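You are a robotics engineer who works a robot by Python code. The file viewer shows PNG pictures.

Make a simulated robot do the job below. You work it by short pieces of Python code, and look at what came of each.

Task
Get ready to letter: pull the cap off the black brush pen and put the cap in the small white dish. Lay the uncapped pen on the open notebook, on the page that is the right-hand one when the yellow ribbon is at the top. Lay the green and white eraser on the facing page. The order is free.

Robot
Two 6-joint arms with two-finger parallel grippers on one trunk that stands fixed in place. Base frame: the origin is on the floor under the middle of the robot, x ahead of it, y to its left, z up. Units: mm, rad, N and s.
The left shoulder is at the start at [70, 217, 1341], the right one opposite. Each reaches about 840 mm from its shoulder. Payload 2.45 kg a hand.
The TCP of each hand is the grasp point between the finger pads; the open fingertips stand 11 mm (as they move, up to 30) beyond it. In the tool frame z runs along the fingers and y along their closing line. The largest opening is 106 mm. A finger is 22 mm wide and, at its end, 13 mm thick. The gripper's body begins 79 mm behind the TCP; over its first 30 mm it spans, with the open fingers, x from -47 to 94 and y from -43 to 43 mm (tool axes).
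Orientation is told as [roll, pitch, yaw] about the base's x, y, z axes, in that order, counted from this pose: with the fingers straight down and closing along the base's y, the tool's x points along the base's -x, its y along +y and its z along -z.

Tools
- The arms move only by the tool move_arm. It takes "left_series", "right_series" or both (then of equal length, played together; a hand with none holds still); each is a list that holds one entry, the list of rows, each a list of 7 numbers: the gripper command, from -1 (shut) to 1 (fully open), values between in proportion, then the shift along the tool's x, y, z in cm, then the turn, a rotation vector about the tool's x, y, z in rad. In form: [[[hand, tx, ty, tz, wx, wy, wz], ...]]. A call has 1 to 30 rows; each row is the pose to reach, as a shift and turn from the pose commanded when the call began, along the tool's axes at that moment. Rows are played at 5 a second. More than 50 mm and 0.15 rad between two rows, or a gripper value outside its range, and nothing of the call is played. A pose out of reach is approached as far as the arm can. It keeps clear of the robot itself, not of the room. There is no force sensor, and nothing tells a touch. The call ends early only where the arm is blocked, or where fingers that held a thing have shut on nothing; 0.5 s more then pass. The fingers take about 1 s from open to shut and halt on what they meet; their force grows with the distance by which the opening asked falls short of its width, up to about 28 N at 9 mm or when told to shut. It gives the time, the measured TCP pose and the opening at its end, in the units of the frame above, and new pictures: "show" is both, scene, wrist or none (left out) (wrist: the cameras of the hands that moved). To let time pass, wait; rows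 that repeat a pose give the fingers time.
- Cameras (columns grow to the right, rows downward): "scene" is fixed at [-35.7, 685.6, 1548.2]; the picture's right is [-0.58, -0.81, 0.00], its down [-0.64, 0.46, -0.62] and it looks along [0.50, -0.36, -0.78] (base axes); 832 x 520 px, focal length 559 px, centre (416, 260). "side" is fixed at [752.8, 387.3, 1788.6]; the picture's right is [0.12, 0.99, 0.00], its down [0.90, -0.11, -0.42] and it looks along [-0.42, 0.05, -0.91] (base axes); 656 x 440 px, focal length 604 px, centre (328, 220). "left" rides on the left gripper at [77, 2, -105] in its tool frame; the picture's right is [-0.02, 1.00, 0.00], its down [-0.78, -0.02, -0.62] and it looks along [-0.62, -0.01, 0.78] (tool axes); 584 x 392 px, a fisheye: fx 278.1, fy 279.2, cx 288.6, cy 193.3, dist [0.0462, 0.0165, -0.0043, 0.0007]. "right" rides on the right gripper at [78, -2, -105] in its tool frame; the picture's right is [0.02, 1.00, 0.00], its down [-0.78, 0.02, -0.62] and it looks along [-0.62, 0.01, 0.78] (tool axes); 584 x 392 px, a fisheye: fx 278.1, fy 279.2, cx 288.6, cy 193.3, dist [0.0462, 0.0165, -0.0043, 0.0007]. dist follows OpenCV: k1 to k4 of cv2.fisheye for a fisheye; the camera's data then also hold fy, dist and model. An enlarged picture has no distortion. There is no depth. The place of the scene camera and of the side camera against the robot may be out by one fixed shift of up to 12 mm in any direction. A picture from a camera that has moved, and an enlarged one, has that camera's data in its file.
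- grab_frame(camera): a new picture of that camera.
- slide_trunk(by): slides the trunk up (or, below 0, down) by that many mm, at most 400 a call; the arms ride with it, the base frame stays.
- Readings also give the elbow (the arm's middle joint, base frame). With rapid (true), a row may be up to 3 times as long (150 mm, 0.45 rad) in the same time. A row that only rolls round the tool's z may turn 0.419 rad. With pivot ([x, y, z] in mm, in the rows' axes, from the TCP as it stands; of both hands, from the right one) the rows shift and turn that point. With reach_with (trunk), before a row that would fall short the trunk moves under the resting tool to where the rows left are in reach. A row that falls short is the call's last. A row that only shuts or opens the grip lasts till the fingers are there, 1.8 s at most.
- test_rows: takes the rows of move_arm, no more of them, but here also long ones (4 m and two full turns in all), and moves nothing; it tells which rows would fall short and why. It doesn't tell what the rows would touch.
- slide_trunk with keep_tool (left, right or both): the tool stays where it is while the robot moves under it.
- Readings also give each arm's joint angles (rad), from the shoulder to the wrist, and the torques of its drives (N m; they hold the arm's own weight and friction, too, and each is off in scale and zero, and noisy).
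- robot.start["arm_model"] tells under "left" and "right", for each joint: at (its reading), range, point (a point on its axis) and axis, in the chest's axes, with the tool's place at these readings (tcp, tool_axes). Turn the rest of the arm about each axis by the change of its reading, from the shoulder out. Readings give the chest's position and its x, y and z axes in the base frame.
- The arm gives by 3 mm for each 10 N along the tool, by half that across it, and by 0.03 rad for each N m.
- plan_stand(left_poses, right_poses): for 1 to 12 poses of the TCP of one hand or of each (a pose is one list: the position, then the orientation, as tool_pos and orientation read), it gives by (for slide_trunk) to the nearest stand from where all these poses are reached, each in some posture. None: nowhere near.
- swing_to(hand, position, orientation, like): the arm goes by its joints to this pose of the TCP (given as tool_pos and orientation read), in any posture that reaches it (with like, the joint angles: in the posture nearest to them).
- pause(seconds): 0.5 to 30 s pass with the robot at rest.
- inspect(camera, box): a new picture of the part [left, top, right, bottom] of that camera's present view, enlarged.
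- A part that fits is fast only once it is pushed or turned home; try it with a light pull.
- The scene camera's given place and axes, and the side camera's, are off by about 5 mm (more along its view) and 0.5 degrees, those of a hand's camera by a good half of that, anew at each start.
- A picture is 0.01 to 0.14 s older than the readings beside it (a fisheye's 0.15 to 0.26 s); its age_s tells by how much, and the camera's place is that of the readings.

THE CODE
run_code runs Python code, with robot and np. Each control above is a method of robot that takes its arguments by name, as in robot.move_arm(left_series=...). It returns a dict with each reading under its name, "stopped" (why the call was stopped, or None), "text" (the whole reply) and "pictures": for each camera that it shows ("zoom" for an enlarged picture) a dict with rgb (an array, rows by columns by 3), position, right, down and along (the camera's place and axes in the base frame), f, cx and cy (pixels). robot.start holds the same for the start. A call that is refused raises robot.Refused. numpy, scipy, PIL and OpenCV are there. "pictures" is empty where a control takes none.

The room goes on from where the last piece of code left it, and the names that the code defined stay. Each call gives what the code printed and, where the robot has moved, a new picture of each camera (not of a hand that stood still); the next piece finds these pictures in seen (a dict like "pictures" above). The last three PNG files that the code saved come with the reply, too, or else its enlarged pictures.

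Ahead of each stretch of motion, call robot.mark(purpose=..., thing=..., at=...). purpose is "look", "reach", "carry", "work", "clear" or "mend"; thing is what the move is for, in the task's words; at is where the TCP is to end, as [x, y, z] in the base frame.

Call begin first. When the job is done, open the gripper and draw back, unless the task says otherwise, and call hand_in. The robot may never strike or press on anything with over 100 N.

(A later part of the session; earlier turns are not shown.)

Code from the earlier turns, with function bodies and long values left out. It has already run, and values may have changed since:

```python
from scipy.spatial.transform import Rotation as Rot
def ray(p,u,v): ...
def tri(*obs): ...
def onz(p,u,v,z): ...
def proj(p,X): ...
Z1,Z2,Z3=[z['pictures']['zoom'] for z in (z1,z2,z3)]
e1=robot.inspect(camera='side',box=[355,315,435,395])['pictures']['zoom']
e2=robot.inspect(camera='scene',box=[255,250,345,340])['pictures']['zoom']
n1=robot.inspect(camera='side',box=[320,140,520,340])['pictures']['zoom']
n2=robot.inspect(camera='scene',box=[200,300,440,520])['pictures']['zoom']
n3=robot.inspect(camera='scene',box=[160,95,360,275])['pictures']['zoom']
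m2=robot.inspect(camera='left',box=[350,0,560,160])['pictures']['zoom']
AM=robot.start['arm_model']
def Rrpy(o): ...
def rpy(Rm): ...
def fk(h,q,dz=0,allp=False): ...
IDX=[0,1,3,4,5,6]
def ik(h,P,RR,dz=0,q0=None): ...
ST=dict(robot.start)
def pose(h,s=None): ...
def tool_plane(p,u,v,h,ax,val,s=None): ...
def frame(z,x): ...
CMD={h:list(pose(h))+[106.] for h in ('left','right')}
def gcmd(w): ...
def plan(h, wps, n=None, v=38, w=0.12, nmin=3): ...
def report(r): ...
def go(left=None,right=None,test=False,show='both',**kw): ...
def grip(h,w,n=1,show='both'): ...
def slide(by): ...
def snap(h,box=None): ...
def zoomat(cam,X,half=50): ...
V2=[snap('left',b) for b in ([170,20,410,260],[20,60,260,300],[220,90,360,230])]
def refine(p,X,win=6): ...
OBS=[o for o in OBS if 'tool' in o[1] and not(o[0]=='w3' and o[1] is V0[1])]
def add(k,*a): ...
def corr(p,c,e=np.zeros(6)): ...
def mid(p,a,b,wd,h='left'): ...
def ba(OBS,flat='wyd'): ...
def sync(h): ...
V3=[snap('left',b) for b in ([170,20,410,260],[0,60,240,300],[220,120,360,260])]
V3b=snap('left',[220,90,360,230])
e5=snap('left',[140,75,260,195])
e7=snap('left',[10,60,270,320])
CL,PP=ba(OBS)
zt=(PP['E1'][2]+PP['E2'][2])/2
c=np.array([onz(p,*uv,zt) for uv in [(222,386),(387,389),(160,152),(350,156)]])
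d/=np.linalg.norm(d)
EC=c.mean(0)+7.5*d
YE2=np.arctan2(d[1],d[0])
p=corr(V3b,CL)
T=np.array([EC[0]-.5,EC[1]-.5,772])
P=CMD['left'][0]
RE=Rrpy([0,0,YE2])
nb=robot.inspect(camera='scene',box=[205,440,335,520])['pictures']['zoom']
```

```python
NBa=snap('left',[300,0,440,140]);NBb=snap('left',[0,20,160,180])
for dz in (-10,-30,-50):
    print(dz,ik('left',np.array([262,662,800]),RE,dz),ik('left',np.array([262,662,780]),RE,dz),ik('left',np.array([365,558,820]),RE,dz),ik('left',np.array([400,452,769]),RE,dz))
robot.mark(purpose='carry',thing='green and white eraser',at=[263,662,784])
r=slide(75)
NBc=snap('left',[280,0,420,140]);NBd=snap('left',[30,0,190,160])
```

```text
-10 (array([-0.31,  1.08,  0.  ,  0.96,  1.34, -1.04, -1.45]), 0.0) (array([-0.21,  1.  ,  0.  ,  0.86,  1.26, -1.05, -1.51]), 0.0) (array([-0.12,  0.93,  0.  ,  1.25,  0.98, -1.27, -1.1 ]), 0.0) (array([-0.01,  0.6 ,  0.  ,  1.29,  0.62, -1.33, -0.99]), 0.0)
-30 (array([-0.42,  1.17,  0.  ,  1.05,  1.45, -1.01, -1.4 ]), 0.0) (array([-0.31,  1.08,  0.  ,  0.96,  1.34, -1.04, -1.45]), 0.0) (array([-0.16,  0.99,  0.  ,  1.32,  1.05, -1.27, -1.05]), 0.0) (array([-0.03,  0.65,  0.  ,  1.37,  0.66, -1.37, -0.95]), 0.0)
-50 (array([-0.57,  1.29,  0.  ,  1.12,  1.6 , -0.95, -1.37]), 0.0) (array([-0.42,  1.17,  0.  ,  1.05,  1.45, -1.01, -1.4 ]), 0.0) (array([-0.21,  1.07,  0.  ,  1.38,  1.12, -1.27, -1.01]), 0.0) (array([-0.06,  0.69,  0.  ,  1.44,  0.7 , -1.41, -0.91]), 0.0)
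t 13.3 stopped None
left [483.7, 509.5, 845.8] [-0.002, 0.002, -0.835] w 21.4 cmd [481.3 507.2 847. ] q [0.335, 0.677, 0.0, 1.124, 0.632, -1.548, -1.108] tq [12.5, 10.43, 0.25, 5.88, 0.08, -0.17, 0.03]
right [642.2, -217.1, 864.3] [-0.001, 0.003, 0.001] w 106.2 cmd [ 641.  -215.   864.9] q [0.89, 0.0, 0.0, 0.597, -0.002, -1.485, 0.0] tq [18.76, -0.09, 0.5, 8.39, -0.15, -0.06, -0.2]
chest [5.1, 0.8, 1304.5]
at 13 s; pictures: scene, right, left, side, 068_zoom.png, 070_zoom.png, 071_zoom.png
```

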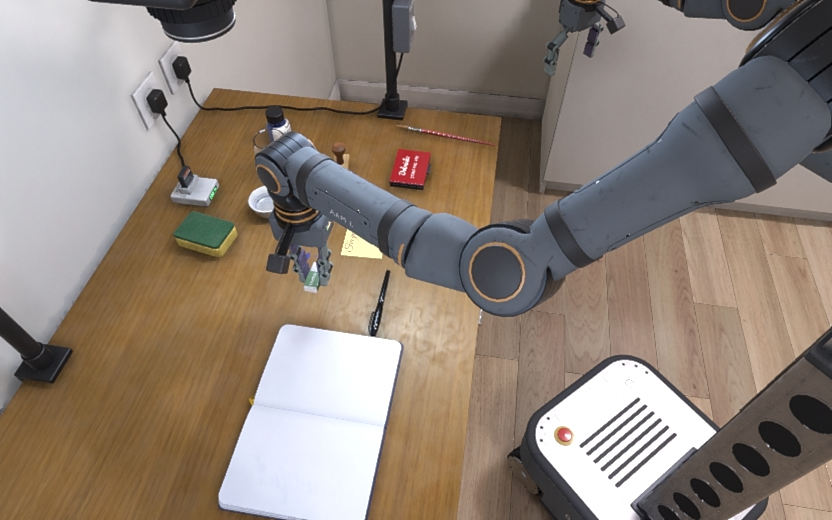

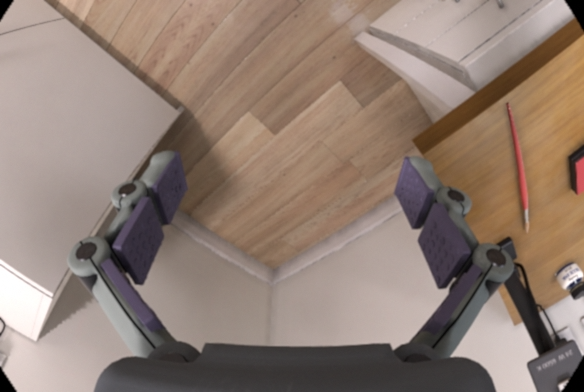

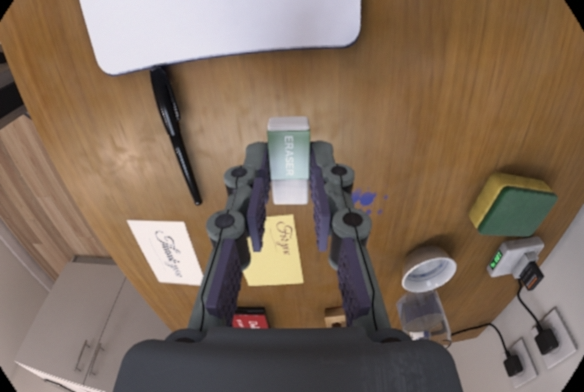

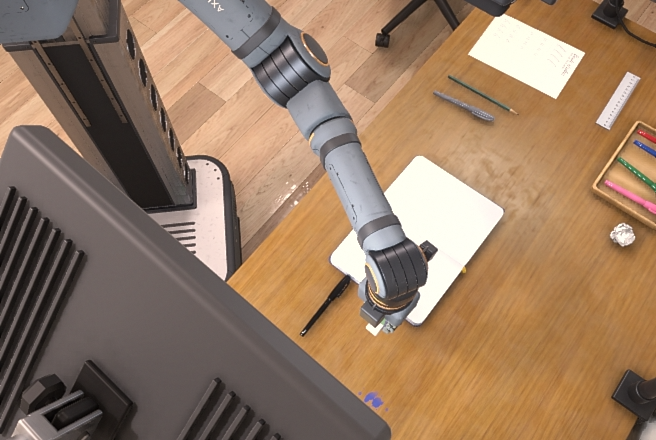

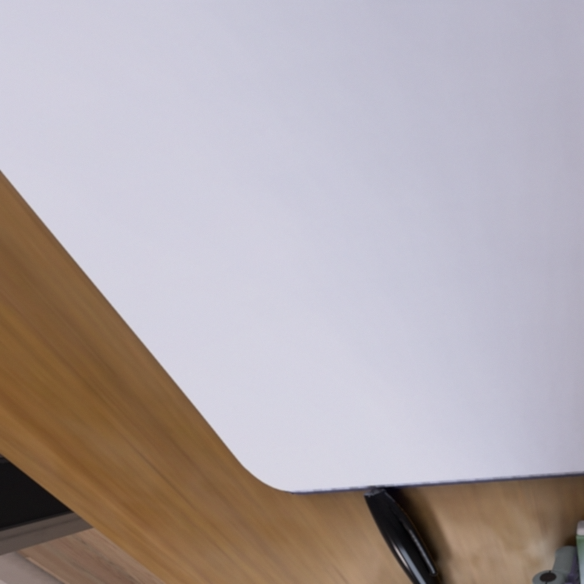

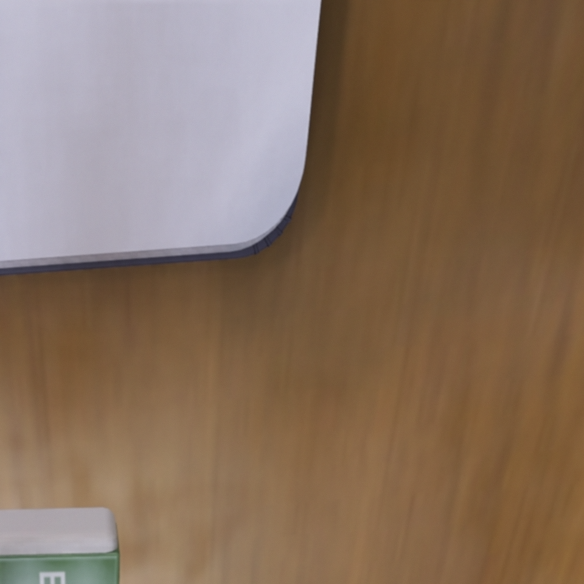

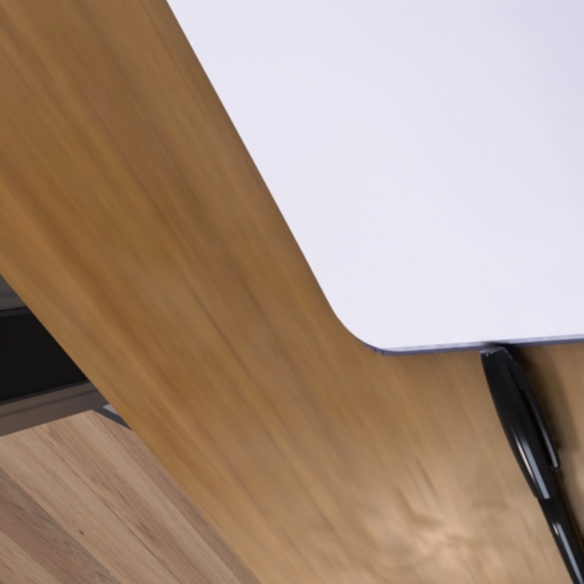

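```python
U=np.array([1,1,0])/2**.5;RT=np.array([1,-1,0])/2**.5
def ur(X): return np.array([X@U,X@RT]).round(1)
for z in (744,748,752,756):
    print(z,[ur(onz(corr(p,CL),u,v,z)) for p,u,v in [(NBb,0,170),(NBb,232,455),(NBd,166,0),(NBd,335,312)]],'top edge',[ur(onz(corr(p,CL),u,v,z)) for p,u,v in [(NBc,322,0),(NBc,306,160),(m2,80,464),(m2,480,163)]])
for z in (748,752,756,760):
    print(z,'side',[ur(onz(n1,u,v,z)) for u,v in [(340,39),(500,143),(509,167),(338,396),(308,403),(140,277)]])
    print(z,'scene',[ur(onz(p,u,v,z)) for p,u,v in [(nb,680,517),(nb,130,415),(nb,92,345),(n2,321,70),(n2,345,58),(n2,590,95)]])
print('desk by fixed cams',tri((n3,577,466),(e1,134,430)))
sync('left');sync('right')
go(left=[([300,636,825],None,None),([263,662,797],RE,None)],test=True);
```

```text
744 [array([ 541.9, -158.3]), array([543.5, -86.4]), array([ 545.4, -156.1]), array([547.2, -83.1])] top edge [array([ 753.8, -108. ]), array([753.7, -84.1]), array([757.1, -89.2]), array([ 756.7, -347.2])]
748 [array([ 546.8, -156.5]), array([548.3, -86.8]), array([ 548.4, -155. ]), array([550.3, -83.4])] top edge [array([ 752.9, -107.9]), array([752.8, -84.4]), array([754.6, -89.3]), array([ 754.1, -344.1])]
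752 [array([ 551.8, -154.8]), array([553.2, -87.3]), array([ 551.6, -153.9]), array([553.4, -83.7])] top edge [array([ 752. , -107.7]), array([751.9, -84.8]), array([751.9, -89.4]), array([ 751.5, -341.1])]
756 [array([ 556.7, -153.1]), array([558.1, -87.8]), array([ 554.7, -152.9]), array([556.4, -84.1])] top edge [array([ 751.1, -107.6]), array([750.9, -85. ]), array([749.3, -89.6]), array([ 749., -338.])]
748 side [array([ 573.7, -353.1]), array([ 743.2, -352.1]), array([ 761.6, -336.9]), array([759.6, -76.7]), array([743.9, -57.2]), array([572.3, -59.1])]
748 scene [array([ 628.1, -344.4]), array([ 748.7, -343.7]), array([ 762. , -331.4]), array([760.5, -68.1]), array([746.8, -55.9]), array([570.4, -57.5])]
752 side [array([ 574.6, -350.7]), array([ 743.5, -349.7]), array([ 761.7, -334.6]), array([759.9, -75.5]), array([744.2, -55.9]), array([573.2, -57.8])]
752 scene [array([ 627.2, -345.2]), array([ 747.2, -344.4]), array([ 760.5, -332.3]), array([759. , -70.3]), array([745.4, -58.2]), array([569.9, -59.8])]
756 side [array([ 575.5, -348.4]), array([ 743.7, -347.3]), array([ 761.9, -332.3]), array([760. , -74.2]), array([744.5, -54.8]), array([574.1, -56.6])]
756 scene [array([ 626.4, -346. ]), array([ 745.8, -345.3]), array([ 758.9, -333.1]), array([757.5, -72.5]), array([743.9, -60.5]), array([569.3, -62. ])]
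760 side [array([ 576.4, -346.1]), array([ 743.9, -345. ]), array([ 762., -330.]), array([760.2, -72.9]), array([744.7, -53.6]), array([575. , -55.4])]
760 scene [array([ 625.6, -346.8]), array([ 744.4, -346.1]), array([ 757.5, -334. ]), array([756. , -74.7]), array([742.5, -62.7]), array([568.7, -64.3])]
desk by fixed cams (array([593.2, 460.1, 745.7]), [0.1, 0.1])
11 rows every row is in reach
at 13 s; pictures: scene, side
```

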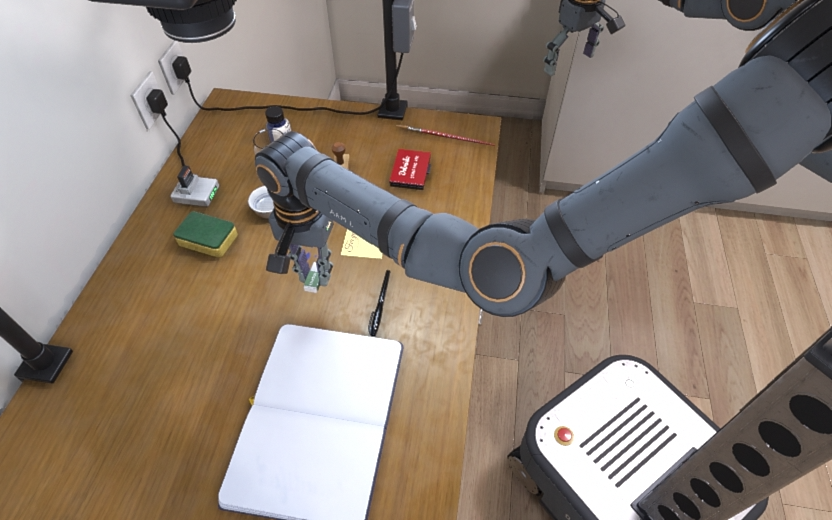

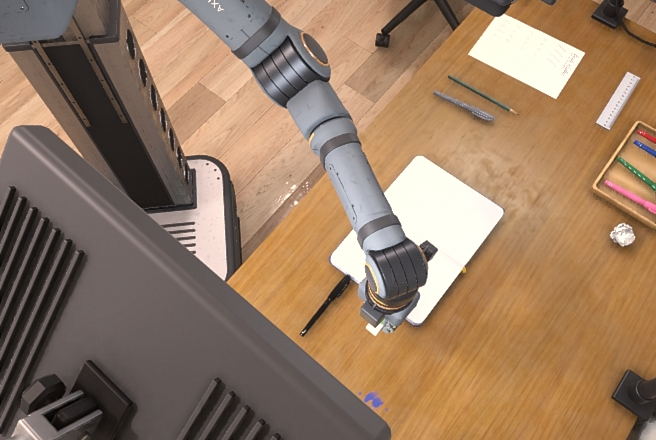

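```python
robot.mark(purpose='carry',thing='green and white eraser',at=[260,662,785])
RP=Rrpy([0,0,-.785])
r=go(left=[([285,645,820],RP,None),([260,662,795],None,None),([260,662,785],None,None)],v=34)
e10=snap('left',[220,90,360,230])
s6=zoomat('scene',[268,662,765],50);s7=zoomat('side',[268,662,765],50)
```

```text
t 16.7 stopped None
left [258.0, 659.6, 785.0] [-0.001, -0.002, -0.787] w 21.4 cmd [260. 662. 785.] q [-0.435, 1.155, 0.0, 1.054, 1.438, -0.986, -1.358] tq [3.97, 14.46, 0.13, 0.33, -0.05, 0.12, -0.01]
right [640.2, -216.8, 865.2] [-0.001, 0.001, 0.001] w 106.2 cmd [ 642.2 -217.1  864.3] q [0.894, 0.002, 0.0, 0.59, 0.0, -1.482, -0.002] tq [18.85, -0.62, 0.08, 8.35, -0.17, 0.01, -0.17]
chest [2.9, 2.0, 1305.4]
at 17 s; pictures: scene, left, side, 076_zoom.png, 078_zoom.png, 080_zoom.png
```

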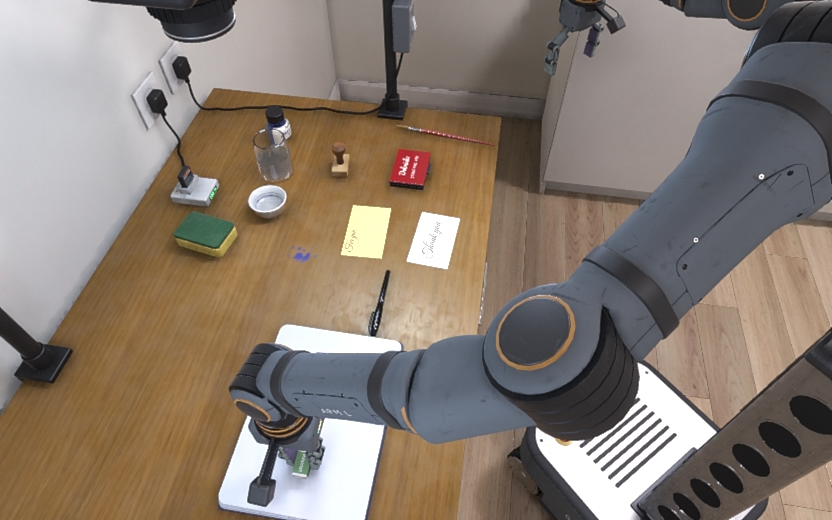

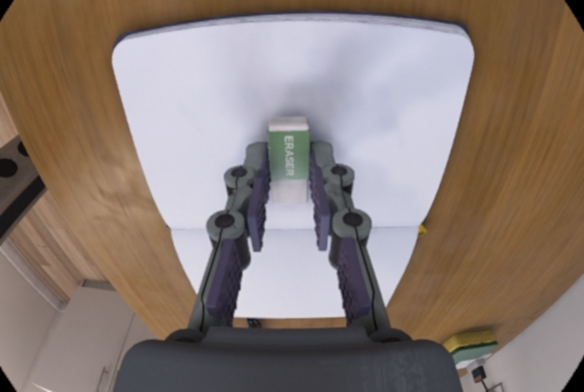

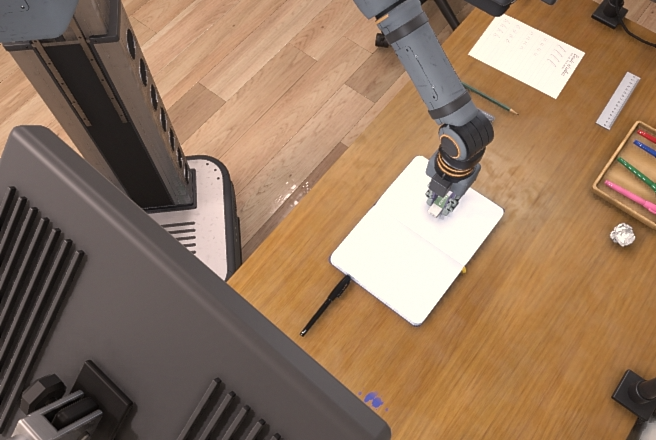

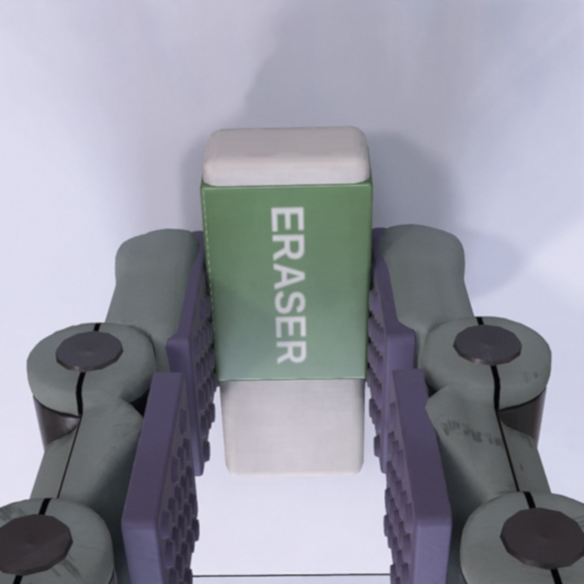

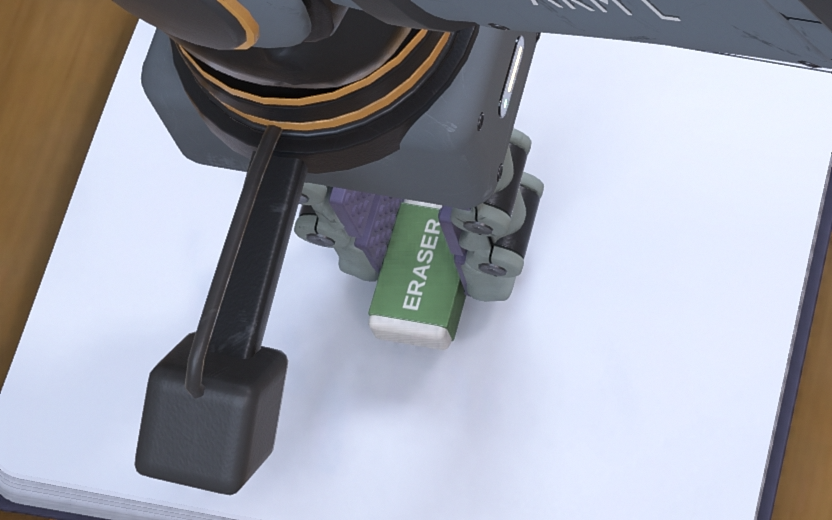

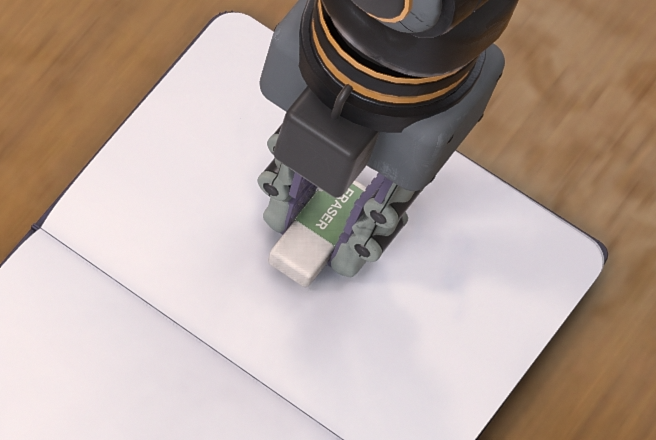

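```python
robot.mark(purpose='clear',thing='green and white eraser',at=[260,662,785])
r=grip('left',42)
e11=snap('left',[220,90,360,230])
pg=snap('left',[150,190,440,340])
c3=corr(Z3,CL);c2=corr(V2[1],CL);c7=corr(e7,CL)
print('tail',tri((c3,132,497),(c2,342,338),(c7,324,371)))
print('mouth',tri((c3,303,304),(c2,257,193),(c7,224,238)))
print('top',tri((c3,450,127),(c2,151,22),(c7,91,67)))
print('clip end',tri((c3,355,294),(c2,258,164),(c7,220,211)))
for nm,uv in dict(tail=(132,497),mouth=(303,304),top=(450,127),clipend=(355,294),clipmid=(412,245),bulgeL=(352,203),bulgeR=(392,238),mL=(287,290),mR=(319,318),bL=(215,370),bR=(245,396),tL=(122,487),tR=(144,506)).items(): print(nm,onz(c3,*uv,745.5),ur(onz(c3,*uv,745.5)))
z1b=robot.inspect(camera='side',box=[280,255,380,355])
```

```text
t 17.5 stopped None
left [258.1, 659.1, 785.1] [0.0, -0.001, -0.779] w 41.5 cmd [260. 662. 785.] q [-0.435, 1.155, 0.0, 1.056, 1.438, -0.988, -1.347] tq [4.2, 14.81, 0.33, -0.38, -0.02, -0.07, -0.07]
right [640.1, -216.8, 865.2] [-0.001, 0.001, 0.001] w 106.2 cmd [ 642.2 -217.1  864.3] q [0.894, 0.002, 0.0, 0.59, 0.0, -1.482, -0.002] tq [19.11, -0.11, 0.12, 8.21, -0.17, 0.0, -0.2]
chest [2.8, 1.9, 1305.4]
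tail (array([474.9, 374.9, 742.2]), [0.3, 0.6, 0.5])
mouth (array([417.7, 430.7, 744.2]), [0.4, 0.7, 0.8])
top (array([374.7, 469.9, 745.3]), [0.5, 0.6, 0.8])
clip end (array([414.7, 445.1, 746.1]), [0.4, 0.9, 1.0])
tail [473.5 375.5 745.5] [600.3  69.3]
mouth [416.9 430.9 745.5] [599.5  -9.9]
top [374.2 470.2 745.5] [597.1 -67.9]
clipend [414.5 445.2 745.5] [607.9 -21.7]
clipmid [402.1 460.7 745.5] [610.1 -41.4]
bulgeL [391.5 445.2 745.5] [591.6 -38. ]
bulgeR [400.2 455.4 745.5] [605. -39.]
mL [413.1 426.8 745.5] [593.9  -9.7]
mR [420.7 435.1 745.5] [605.1 -10.2]
bL [434.8 405.  745.5] [593.8  21.1]
bR [442.5 412.8 745.5] [604.8  21. ]
tL [470.2 373.  745.5] [596.2  68.7]
tR [476.6 378.7 745.5] [604.8  69.2]
at 18 s; pictures: scene, left, side, 083_zoom.png, 084_zoom.png, 085_zoom.png
```

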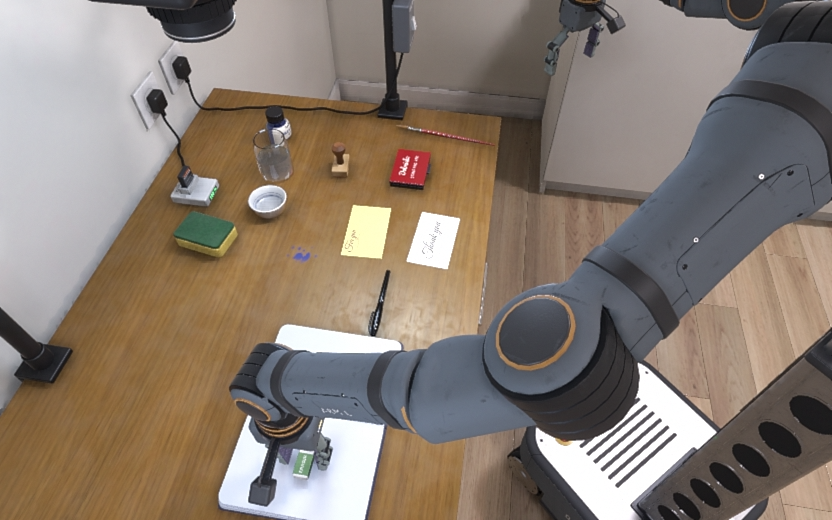

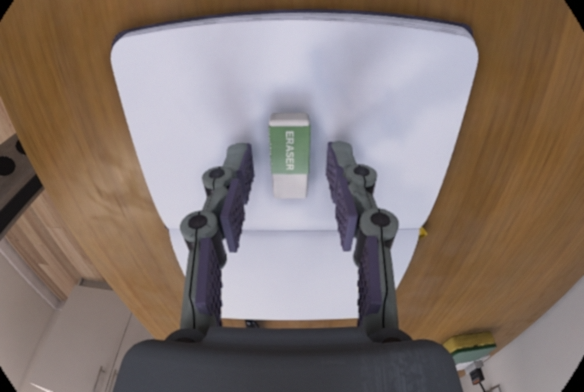

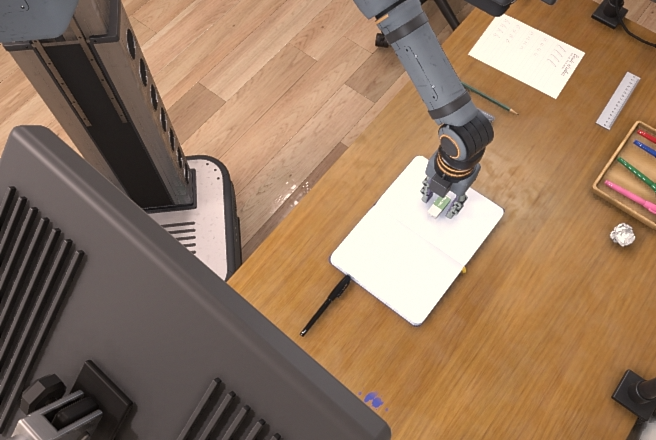

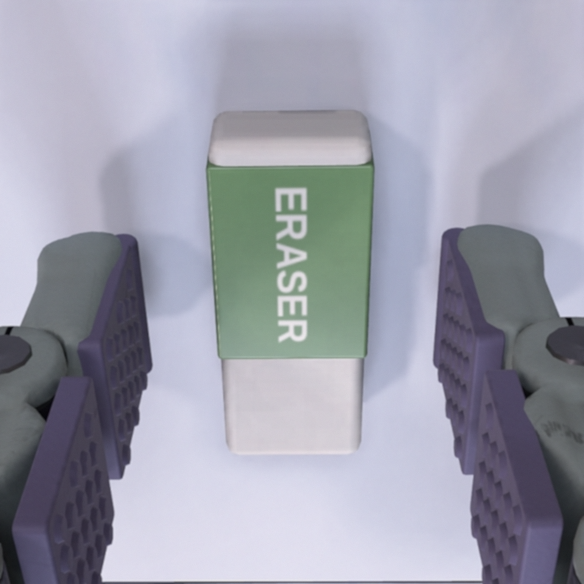

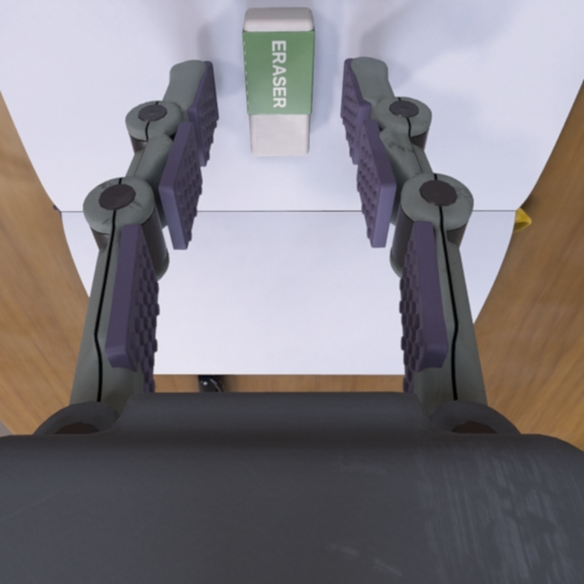

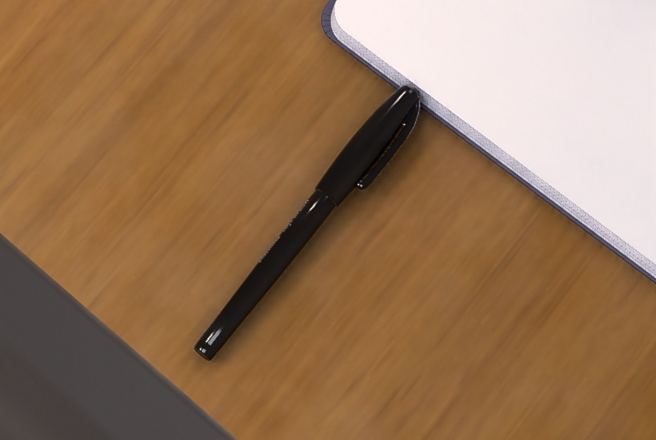

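```python
cp=corr(pg,CL)
print('spine',tri((cp,62,211),(corr(m2,CL),77,32)),tri((cp,515,211),(corr(m2,CL),232,343)))
for z in (746,749,752): print(z,ur(onz(cp,300,374,z)),ur(onz(corr(NBc,CL),100,254,z)),ur(onz(c3,470,128,z)),'| edges',ur(onz(cp,85,285,z)),ur(onz(cp,485,295,z)),ur(onz(cp,0,92,z)),ur(onz(cp,583,92,z)))
YP=-.759;RPn=Rrpy([0,0,YP]);G=np.array([399.5,450.4,769.8])
P=CMD['left'][0]
robot.mark(purpose='reach',thing='cap of the black brush pen',at=G.tolist())
r=go(left=[(P+[3,-3,24],None,42),([330,556,826],None,38),(G+[0,0,22],RPn,36)],v=34)
p1=snap('left',[210,70,370,230])
s8=zoomat('scene',[415,440,755],50)
```

```text
spine (array([238. , 540.5, 744.5]), [0.5, 0.5]) (array([380.3, 683. , 745.1]), [0.1, 0.1])
746 [660.3 -67.3] [712.6 -70.6] [600.8 -71.2] | edges [ 547.8 -160.9] [ 754.7 -152.5] [ 547.4 -276.9] [ 757.1 -275.8]
749 [660.1 -73.5] [712.5 -71.1] [600.3 -71.5] | edges [ 549.9 -165.1] [ 752.5 -157. ] [ 549.6 -278.7] [ 755.  -277.7]
752 [659.9 -79.6] [712.4 -71.6] [599.8 -71.8] | edges [ 552.  -169.4] [ 750.4 -161.4] [ 551.7 -280.6] [ 752.7 -279.5]
t 20.9 stopped None
left [397.7, 448.6, 792.1] [0.001, 0.004, -0.755] w 35.8 cmd [399.5 450.4 791.8] q [-0.087, 0.716, 0.0, 1.496, 0.719, -1.426, -0.805] tq [8.8, 8.83, 0.09, 5.17, -0.09, -0.12, -0.05]
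right [640.2, -216.7, 865.1] [-0.001, 0.001, 0.001] w 106.2 cmd [ 642.2 -217.1  864.3] q [0.89, 0.0, 0.0, 0.595, -0.002, -1.485, 0.0] tq [19.51, 0.01, 0.32, 8.12, -0.14, 0.05, -0.13]
chest [5.1, 0.6, 1304.7]
at 21 s; pictures: scene, left, side, 088_zoom.png, 090_zoom.png
```

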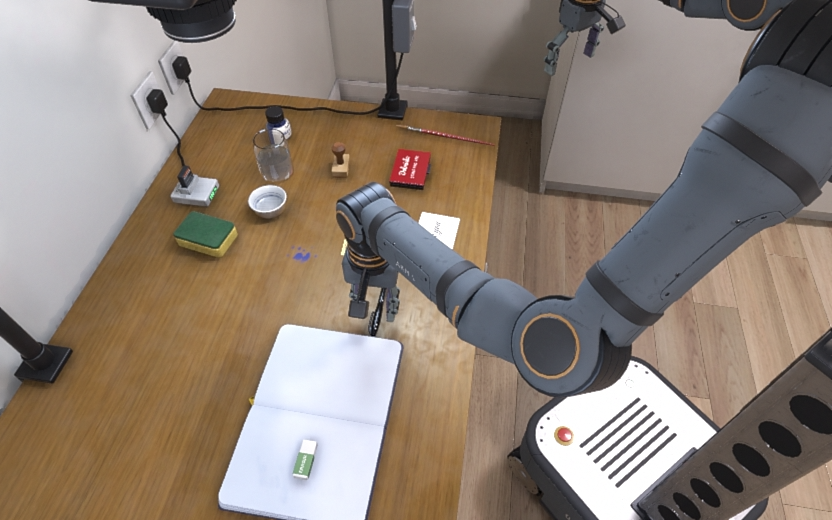

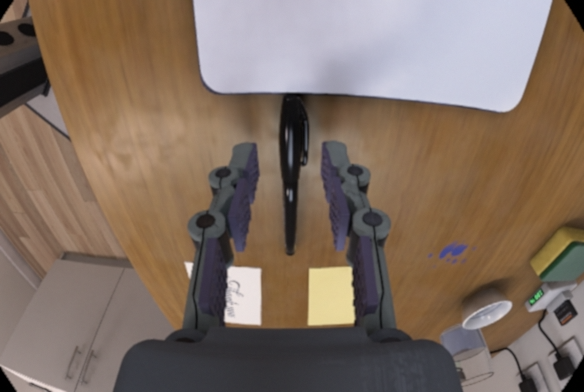

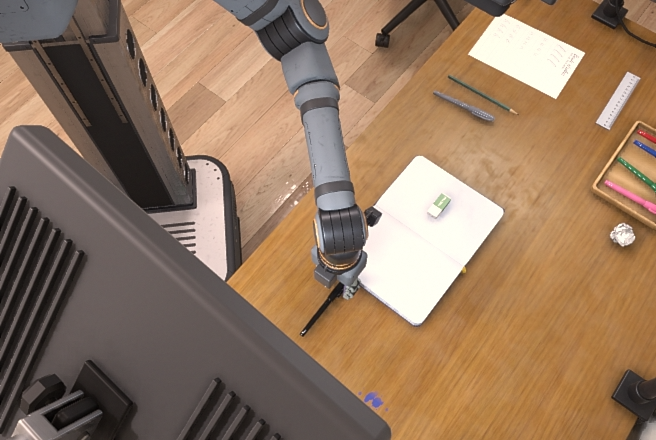

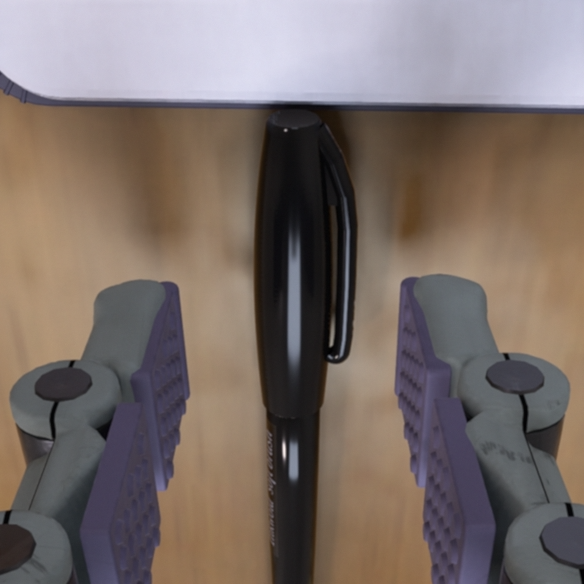

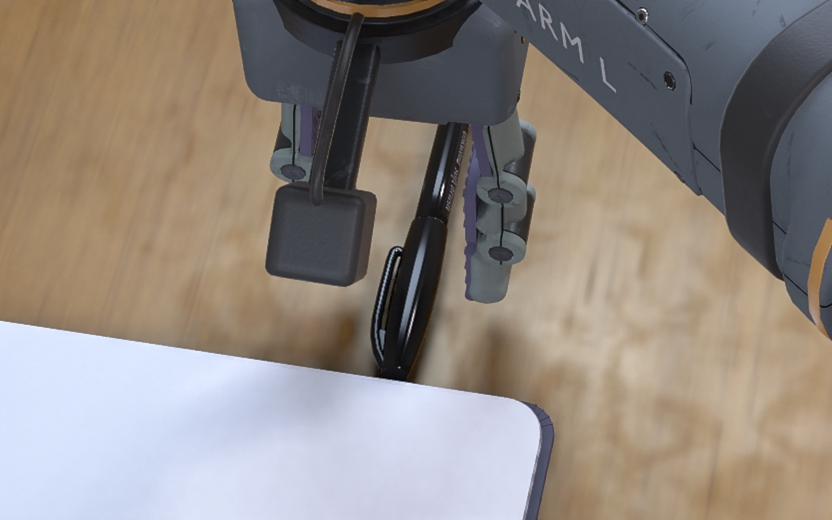

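```python
cp=corr(p1,CL)
for nm,uv in dict(top=(294,119),mouth=(293,408),L=(255,270),R=(357,250)).items(): print(nm,ur(onz(cp,*uv,745)))
print('mouth',tri((c3,303,304),(c2,257,193),(c7,224,238),(cp,293,408)))
off=CMD['left'][0]-pose('left')[0];print(off)
robot.mark(purpose='reach',thing='cap of the black brush pen',at=G.tolist())
r=go(left=[(G+off*[1,1,0]+[0,0,-.3],RPn,36)],v=9)
p2=snap('left',[210,70,370,230])
s9=zoomat('scene',[415,440,755],40)
```

```text
top [598.9 -68.2]
mouth [599.6 -10.3]
L [592.3 -40.9]
R [610.5 -45.1]
mouth (array([417.6, 430.6, 743.9]), [0.3, 0.6, 1.0, 0.4])
[ 1.8  1.8 -0.3]
t 22.1 stopped None
left [398.7, 450.3, 769.8] [0.0, 0.001, -0.759] w 35.8 cmd [401.3 452.2 769.5] q [-0.054, 0.663, 0.0, 1.41, 0.674, -1.388, -0.857] tq [8.04, 8.36, 0.22, 5.37, -0.05, -0.02, -0.02]
right [640.4, -216.7, 865.1] [-0.001, 0.001, 0.001] w 106.2 cmd [ 642.2 -217.1  864.3] q [0.89, 0.0, 0.0, 0.595, -0.002, -1.485, 0.0] tq [19.04, 0.05, 0.51, 7.86, -0.11, 0.0, -0.17]
chest [5.2, 0.6, 1304.7]
at 22 s; pictures: scene, left, side, 093_zoom.png, 095_zoom.png
```

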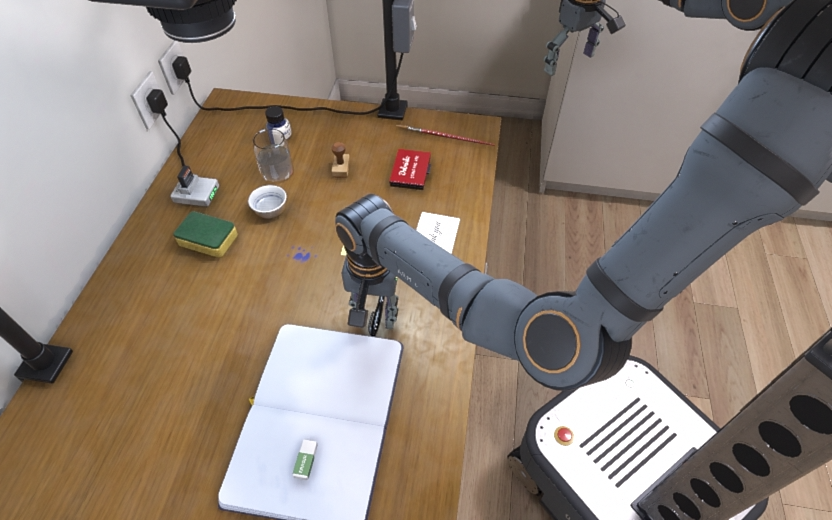

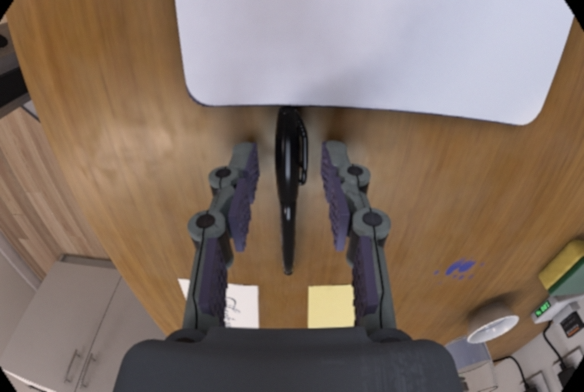

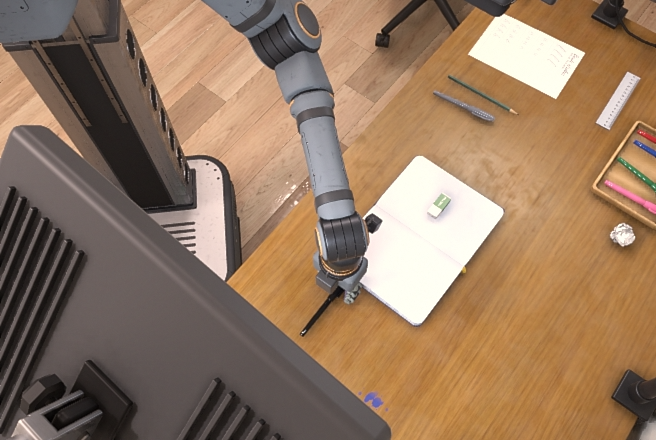

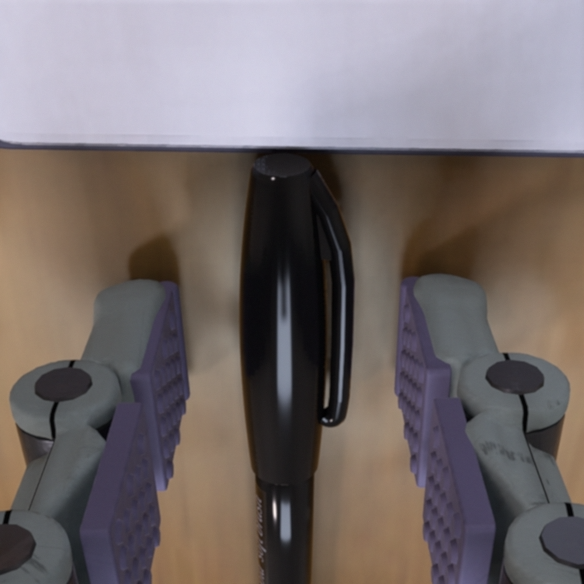

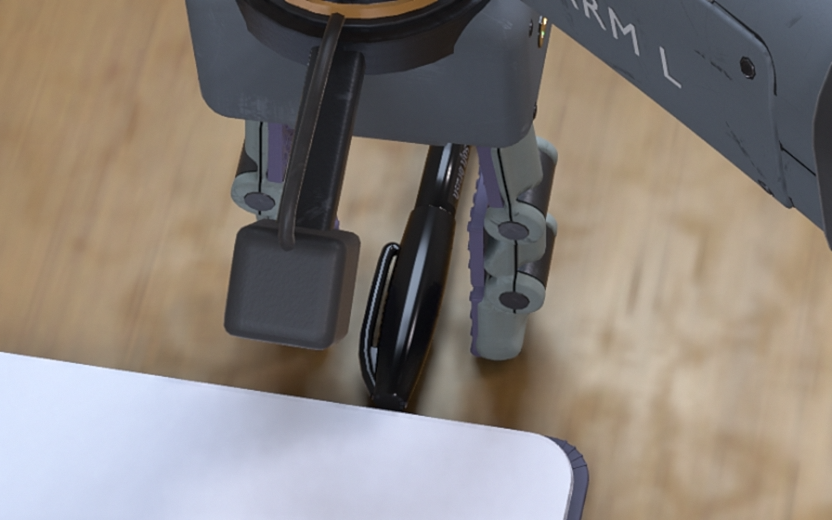

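```python
r=grip('left',0)
p3=snap('left',[210,70,370,230])
s10=zoomat('scene',[415,440,755],40)
```

```text
t 23.5 stopped None
left [400.1, 451.2, 770.2] [-0.002, -0.001, -0.759] w 18.6 cmd [401.3 452.2 769.5] q [-0.056, 0.663, 0.0, 1.41, 0.675, -1.388, -0.857] tq [7.49, 9.07, 0.3, 4.29, -0.15, -0.14, -0.15]
right [640.3, -217.1, 865.2] [-0.001, 0.001, 0.001] w 106.2 cmd [ 642.2 -217.1  864.3] q [0.89, 0.0, 0.0, 0.595, -0.002, -1.485, 0.0] tq [18.8, -0.31, 0.24, 8.29, -0.16, 0.05, -0.16]
chest [5.1, 0.2, 1304.7]
at 23 s; pictures: scene, left, side, 098_zoom.png, 100_zoom.png
```

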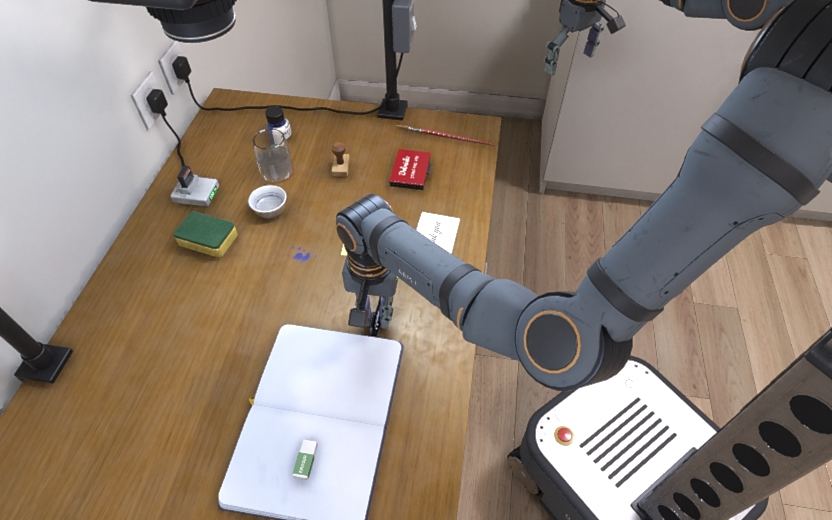

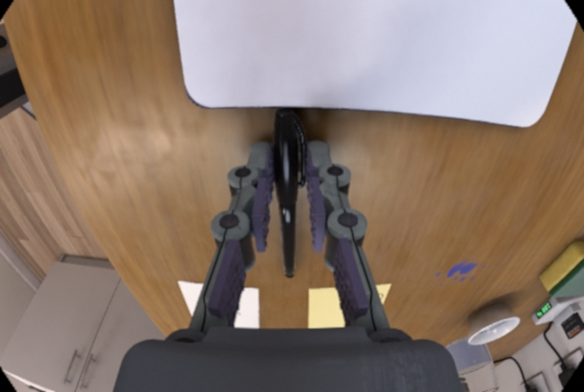

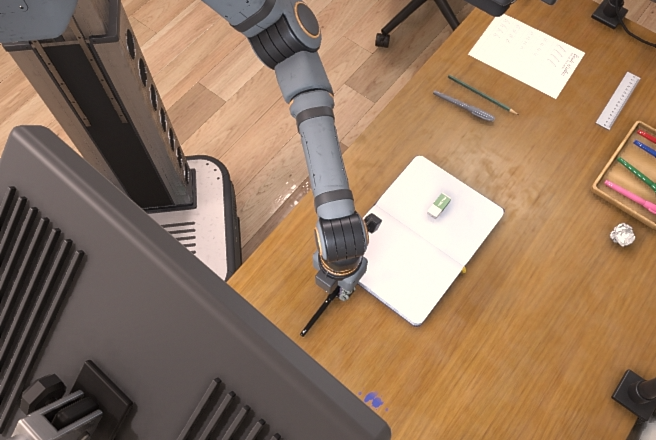

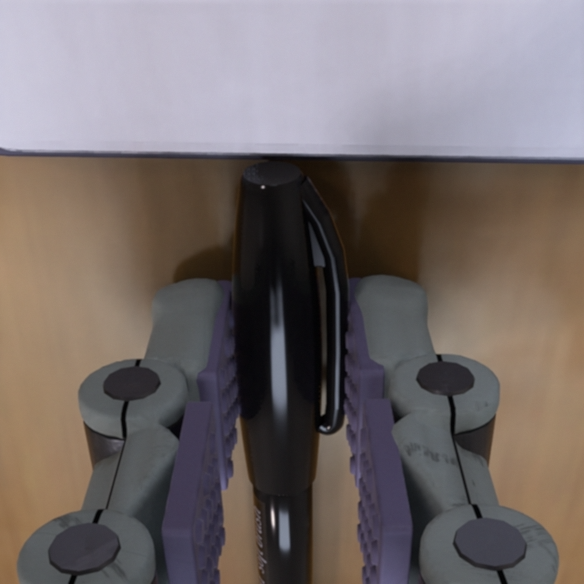

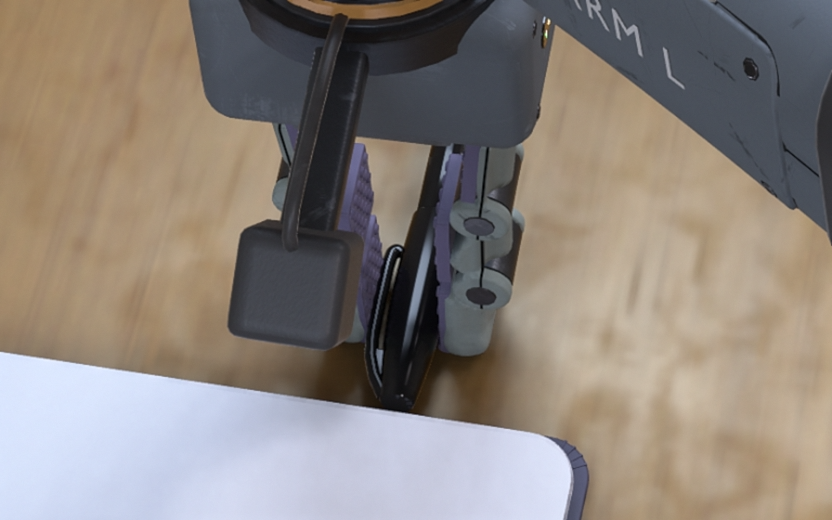

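```python
def meet(C,pit,yaw,roll=0):
    d=np.array([np.cos(yaw)*np.cos(pit),np.sin(yaw)*np.cos(pit),-np.sin(pit)])  # tail -> cap
    zl=np.array([0,0,-1.]);zl-=d*(zl@d);zl/=np.linalg.norm(zl)
    RRr=frame(d,-zl)
    zl=Rot.from_rotvec(-d*roll).apply(zl)
    RL=frame(zl,d);C=np.array(C,float)
    return C-26*zl,RL,C-95*d,RRr,d
def margin(h,q):
    rg=np.array(AM[h]['range'])[IDX];x=np.array(q)[IDX];m=np.minimum(x-rg[:,0],rg[:,1]-x);m[2]=min(m[2],x[2]-.4);return m.min()
res=[]
for X in (460,490,520):
  for Y in (220,250,280):
    for Z in (830,850,870):
      for pit in (0,.2,.35,.5):
        for yaw in (1.4,1.57):
            PL,RL,PR,RRr,d=meet([X,Y,Z],pit,yaw)
            ql,el=ik('left',PL,RL,-35,[.3,.1,0,1.6,.1,-1.9,-1.5]);qr,er=ik('right',PR,RRr,-35,[.4,-.2,0,1,1.2,-1.4,1.2])
            if el<.2 and er<.2: res.append((round(min(margin('left',ql),margin('right',qr)),2),X,Y,Z,pit,yaw,ql,qr))
res.sort(key=lambda x:-x[0])
for x in res[:12]: print(x)
print()
for x in [x for x in res if x[1]+x[2]>=770][:8]: print(x)
```

```text
(np.float64(0.17), 520, 220, 850, 0.2, 1.57, array([ 0.35,  0.14,  0.  ,  1.46,  0.35, -1.81, -1.54]), array([ 0.54, -0.23,  0.  ,  0.59,  1.26, -1.3 ,  1.18]))
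(np.float64(0.16), 460, 220, 830, 0, 1.4, array([ 0.14,  0.01,  0.  ,  1.71,  0.01, -1.84, -1.74]), array([ 0.2 , -0.24,  0.  ,  0.78,  1.5 , -1.26,  0.97]))
(np.float64(0.16), 490, 220, 830, 0.2, 1.57, array([ 0.24,  0.16,  0.  ,  1.55,  0.36, -1.79, -1.53]), array([ 0.42, -0.24,  0.  ,  0.7 ,  1.23, -1.31,  1.17]))
(np.float64(0.15), 490, 220, 850, 0.2, 1.57, array([ 0.25,  0.16,  0.  ,  1.6 ,  0.37, -1.84, -1.51]), array([ 0.36, -0.25,  0.  ,  0.85,  1.19, -1.34,  1.27]))
(np.float64(0.14), 460, 220, 830, 0.2, 1.57, array([ 0.13,  0.18,  0.  ,  1.68,  0.39, -1.8 , -1.5 ]), array([ 0.26, -0.26,  0.  ,  0.92,  1.17, -1.35,  1.23]))
(np.float64(0.14), 490, 220, 830, 0, 1.4, array([ 0.24,  0.01,  0.  ,  1.58,  0.01, -1.82, -1.74]), array([ 0.37, -0.22,  0.  ,  0.54,  1.57, -1.25,  0.89]))
(np.float64(0.14), 520, 220, 830, 0.2, 1.4, array([ 0.37,  0.13,  0.  ,  1.37,  0.33, -1.78, -1.73]), array([ 0.31, -0.26,  0.  ,  0.86,  1.24, -1.17,  1.23]))
(np.float64(0.14), 520, 220, 830, 0.35, 1.57, array([ 0.34,  0.22,  0.  ,  1.36,  0.57, -1.72, -1.57]), array([ 0.48, -0.26,  0.  ,  0.76,  1.04, -1.28,  1.34]))
(np.float64(0.14), 520, 220, 870, 0.2, 1.57, array([ 0.36,  0.15,  0.  ,  1.51,  0.36, -1.87, -1.52]), array([ 0.47, -0.24,  0.  ,  0.76,  1.21, -1.34,  1.28]))
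(np.float64(0.13), 460, 220, 850, 0.2, 1.57, array([ 0.15,  0.19,  0.  ,  1.73,  0.4 , -1.86, -1.48]), array([ 0.22, -0.27,  0.  ,  1.04,  1.14, -1.38,  1.31]))
(np.float64(0.13), 490, 220, 850, 0, 1.4, array([ 0.25,  0.01,  0.  ,  1.63,  0.01, -1.88, -1.74]), array([ 0.27, -0.24,  0.  ,  0.76,  1.5 , -1.25,  1.02]))
(np.float64(0.13), 520, 220, 850, 0.2, 1.4, array([ 0.38,  0.14,  0.  ,  1.42,  0.33, -1.84, -1.71]), array([ 0.26, -0.27,  0.  ,  0.98,  1.19, -1.2 ,  1.32]))

(np.float64(0.12), 520, 250, 870, 0, 1.4, array([ 0.37,  0.1 ,  0.  ,  1.53,  0.1 , -1.89, -1.75]), array([ 0.41, -0.28,  0.  ,  0.61,  1.5 , -1.2 ,  1.01]))
(np.float64(0.11), 520, 250, 870, 0.2, 1.57, array([ 0.37,  0.23,  0.  ,  1.49,  0.44, -1.85, -1.53]), array([ 0.52, -0.29,  0.  ,  0.67,  1.2 , -1.28,  1.25]))
(np.float64(0.09), 520, 250, 830, 0.2, 1.4, array([ 0.38,  0.21,  0.  ,  1.35,  0.39, -1.77, -1.75]), array([ 0.34, -0.31,  0.  ,  0.78,  1.23, -1.12,  1.2 ]))
(np.float64(0.09), 520, 250, 830, 0.35, 1.57, array([ 0.35,  0.29,  0.  ,  1.33,  0.63, -1.71, -1.6 ]), array([ 0.52, -0.31,  0.  ,  0.66,  1.03, -1.22,  1.31]))
(np.float64(0.07), 490, 280, 850, 0, 1.4, array([ 0.25,  0.2 ,  0.  ,  1.61,  0.2 , -1.86, -1.73]), array([ 0.39, -0.33,  0.  ,  0.53,  1.51, -1.15,  0.9 ]))
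(np.float64(0.07), 520, 250, 850, 0.2, 1.4, array([ 0.38,  0.22,  0.  ,  1.4 ,  0.41, -1.83, -1.73]), array([ 0.29, -0.33,  0.  ,  0.91,  1.16, -1.15,  1.29]))
(np.float64(0.07), 520, 250, 850, 0.35, 1.57, array([ 0.36,  0.31,  0.  ,  1.38,  0.65, -1.76, -1.57]), array([ 0.47, -0.33,  0.  ,  0.8 ,  0.98, -1.27,  1.4 ]))
(np.float64(0.07), 520, 280, 870, 0.2, 1.57, array([ 0.37,  0.31,  0.  ,  1.46,  0.51, -1.83, -1.55]), array([ 0.59, -0.33,  0.  ,  0.53,  1.21, -1.21,  1.2 ]))
at 23 s; pictures: none, as the robot has not moved
```

```python
C=np.array([510,230,850.]);PL,RL,PR,RRr,dd=meet(C,.15,1.52)
for dz in (-35,-150,-170):
    print(dz,ik('left',PL,RL,dz,[.3,.1,0,1.6,.1,-1.9,-1.5]),ik('right',PR,RRr,dz,[.4,-.2,0,1,1.2,-1.4,1.2]))
sync('right');sync('left')
P=CMD['left'][0]
WL=[(P+[2,-2,28],None,0),((P+PL)/2+[0,0,30],Rot.from_rotvec(Rot.from_matrix(RL@CMD['left'][1].T).as_rotvec()/2).as_matrix()@CMD['left'][1],0),(PL,RL,0)]
WR=[(PR-dd*62,RRr,36)]
pl=go(left=WL,right=WR,w=.14,test=True)
q=ST['right_joint angles']
for x in pl['right'][2][::3]:
    q,e=ik('right',x[:3],CMD['right'][1]@Rot.from_rotvec(x[3:6]).as_matrix(),-35,q);print(x[:3].round(),q,e)
```

```text
-35 (array([ 0.32,  0.14,  0.  ,  1.51,  0.3 , -1.84, -1.59]), 0.0) (array([ 0.44, -0.25,  0.  ,  0.68,  1.29, -1.27,  1.17]), 0.0)
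-150 (array([ 0.37,  0.25,  0.  ,  1.75,  0.49, -2.01, -1.46]), 25.7) (array([ 0.27, -0.34,  0.  ,  1.28,  1.1 , -1.42,  1.58]), 0.0)
-170 (array([ 0.37,  0.29,  0.  ,  1.8 ,  0.57, -2.01, -1.41]), 34.0) (array([ 0.26, -0.36,  0.  ,  1.34,  1.07, -1.45,  1.64]), 0.0)
19 rows right hand would fall short: row 6, 7, 8, 9 (row 6: the arm is stretched; short by 20.0 mm and 0.14 rad; another posture of the arm reaches the last pose; with reach_with the robot looks for a place from which the rows are in reach)
[ 639. -214.  865.] [ 0.91 -0.    0.    0.56  0.01 -1.48  0.01] 0.0
[ 623. -180.  866.] [ 1.02 -0.01  0.    0.34  0.15 -1.49  0.15] 0.0
[ 595. -121.  868.] [ 1.07 -0.01  0.    0.19  0.43 -1.52  0.37] 4.2
[567. -61. 870.] [ 0.99 -0.02  0.    0.19  0.74 -1.55  0.6 ] 1.4
[538.  -2. 871.] [ 0.97 -0.04  0.    0.03  1.06 -1.48  0.73] 7.4
[512.  53. 873.] [ 0.85 -0.1   0.    0.03  1.36 -1.43  0.83] 20.0
[502.  75. 873.] [ 0.79 -0.13  0.    0.03  1.49 -1.4   0.85] 24.9
at 23 s; pictures: scene, side
```

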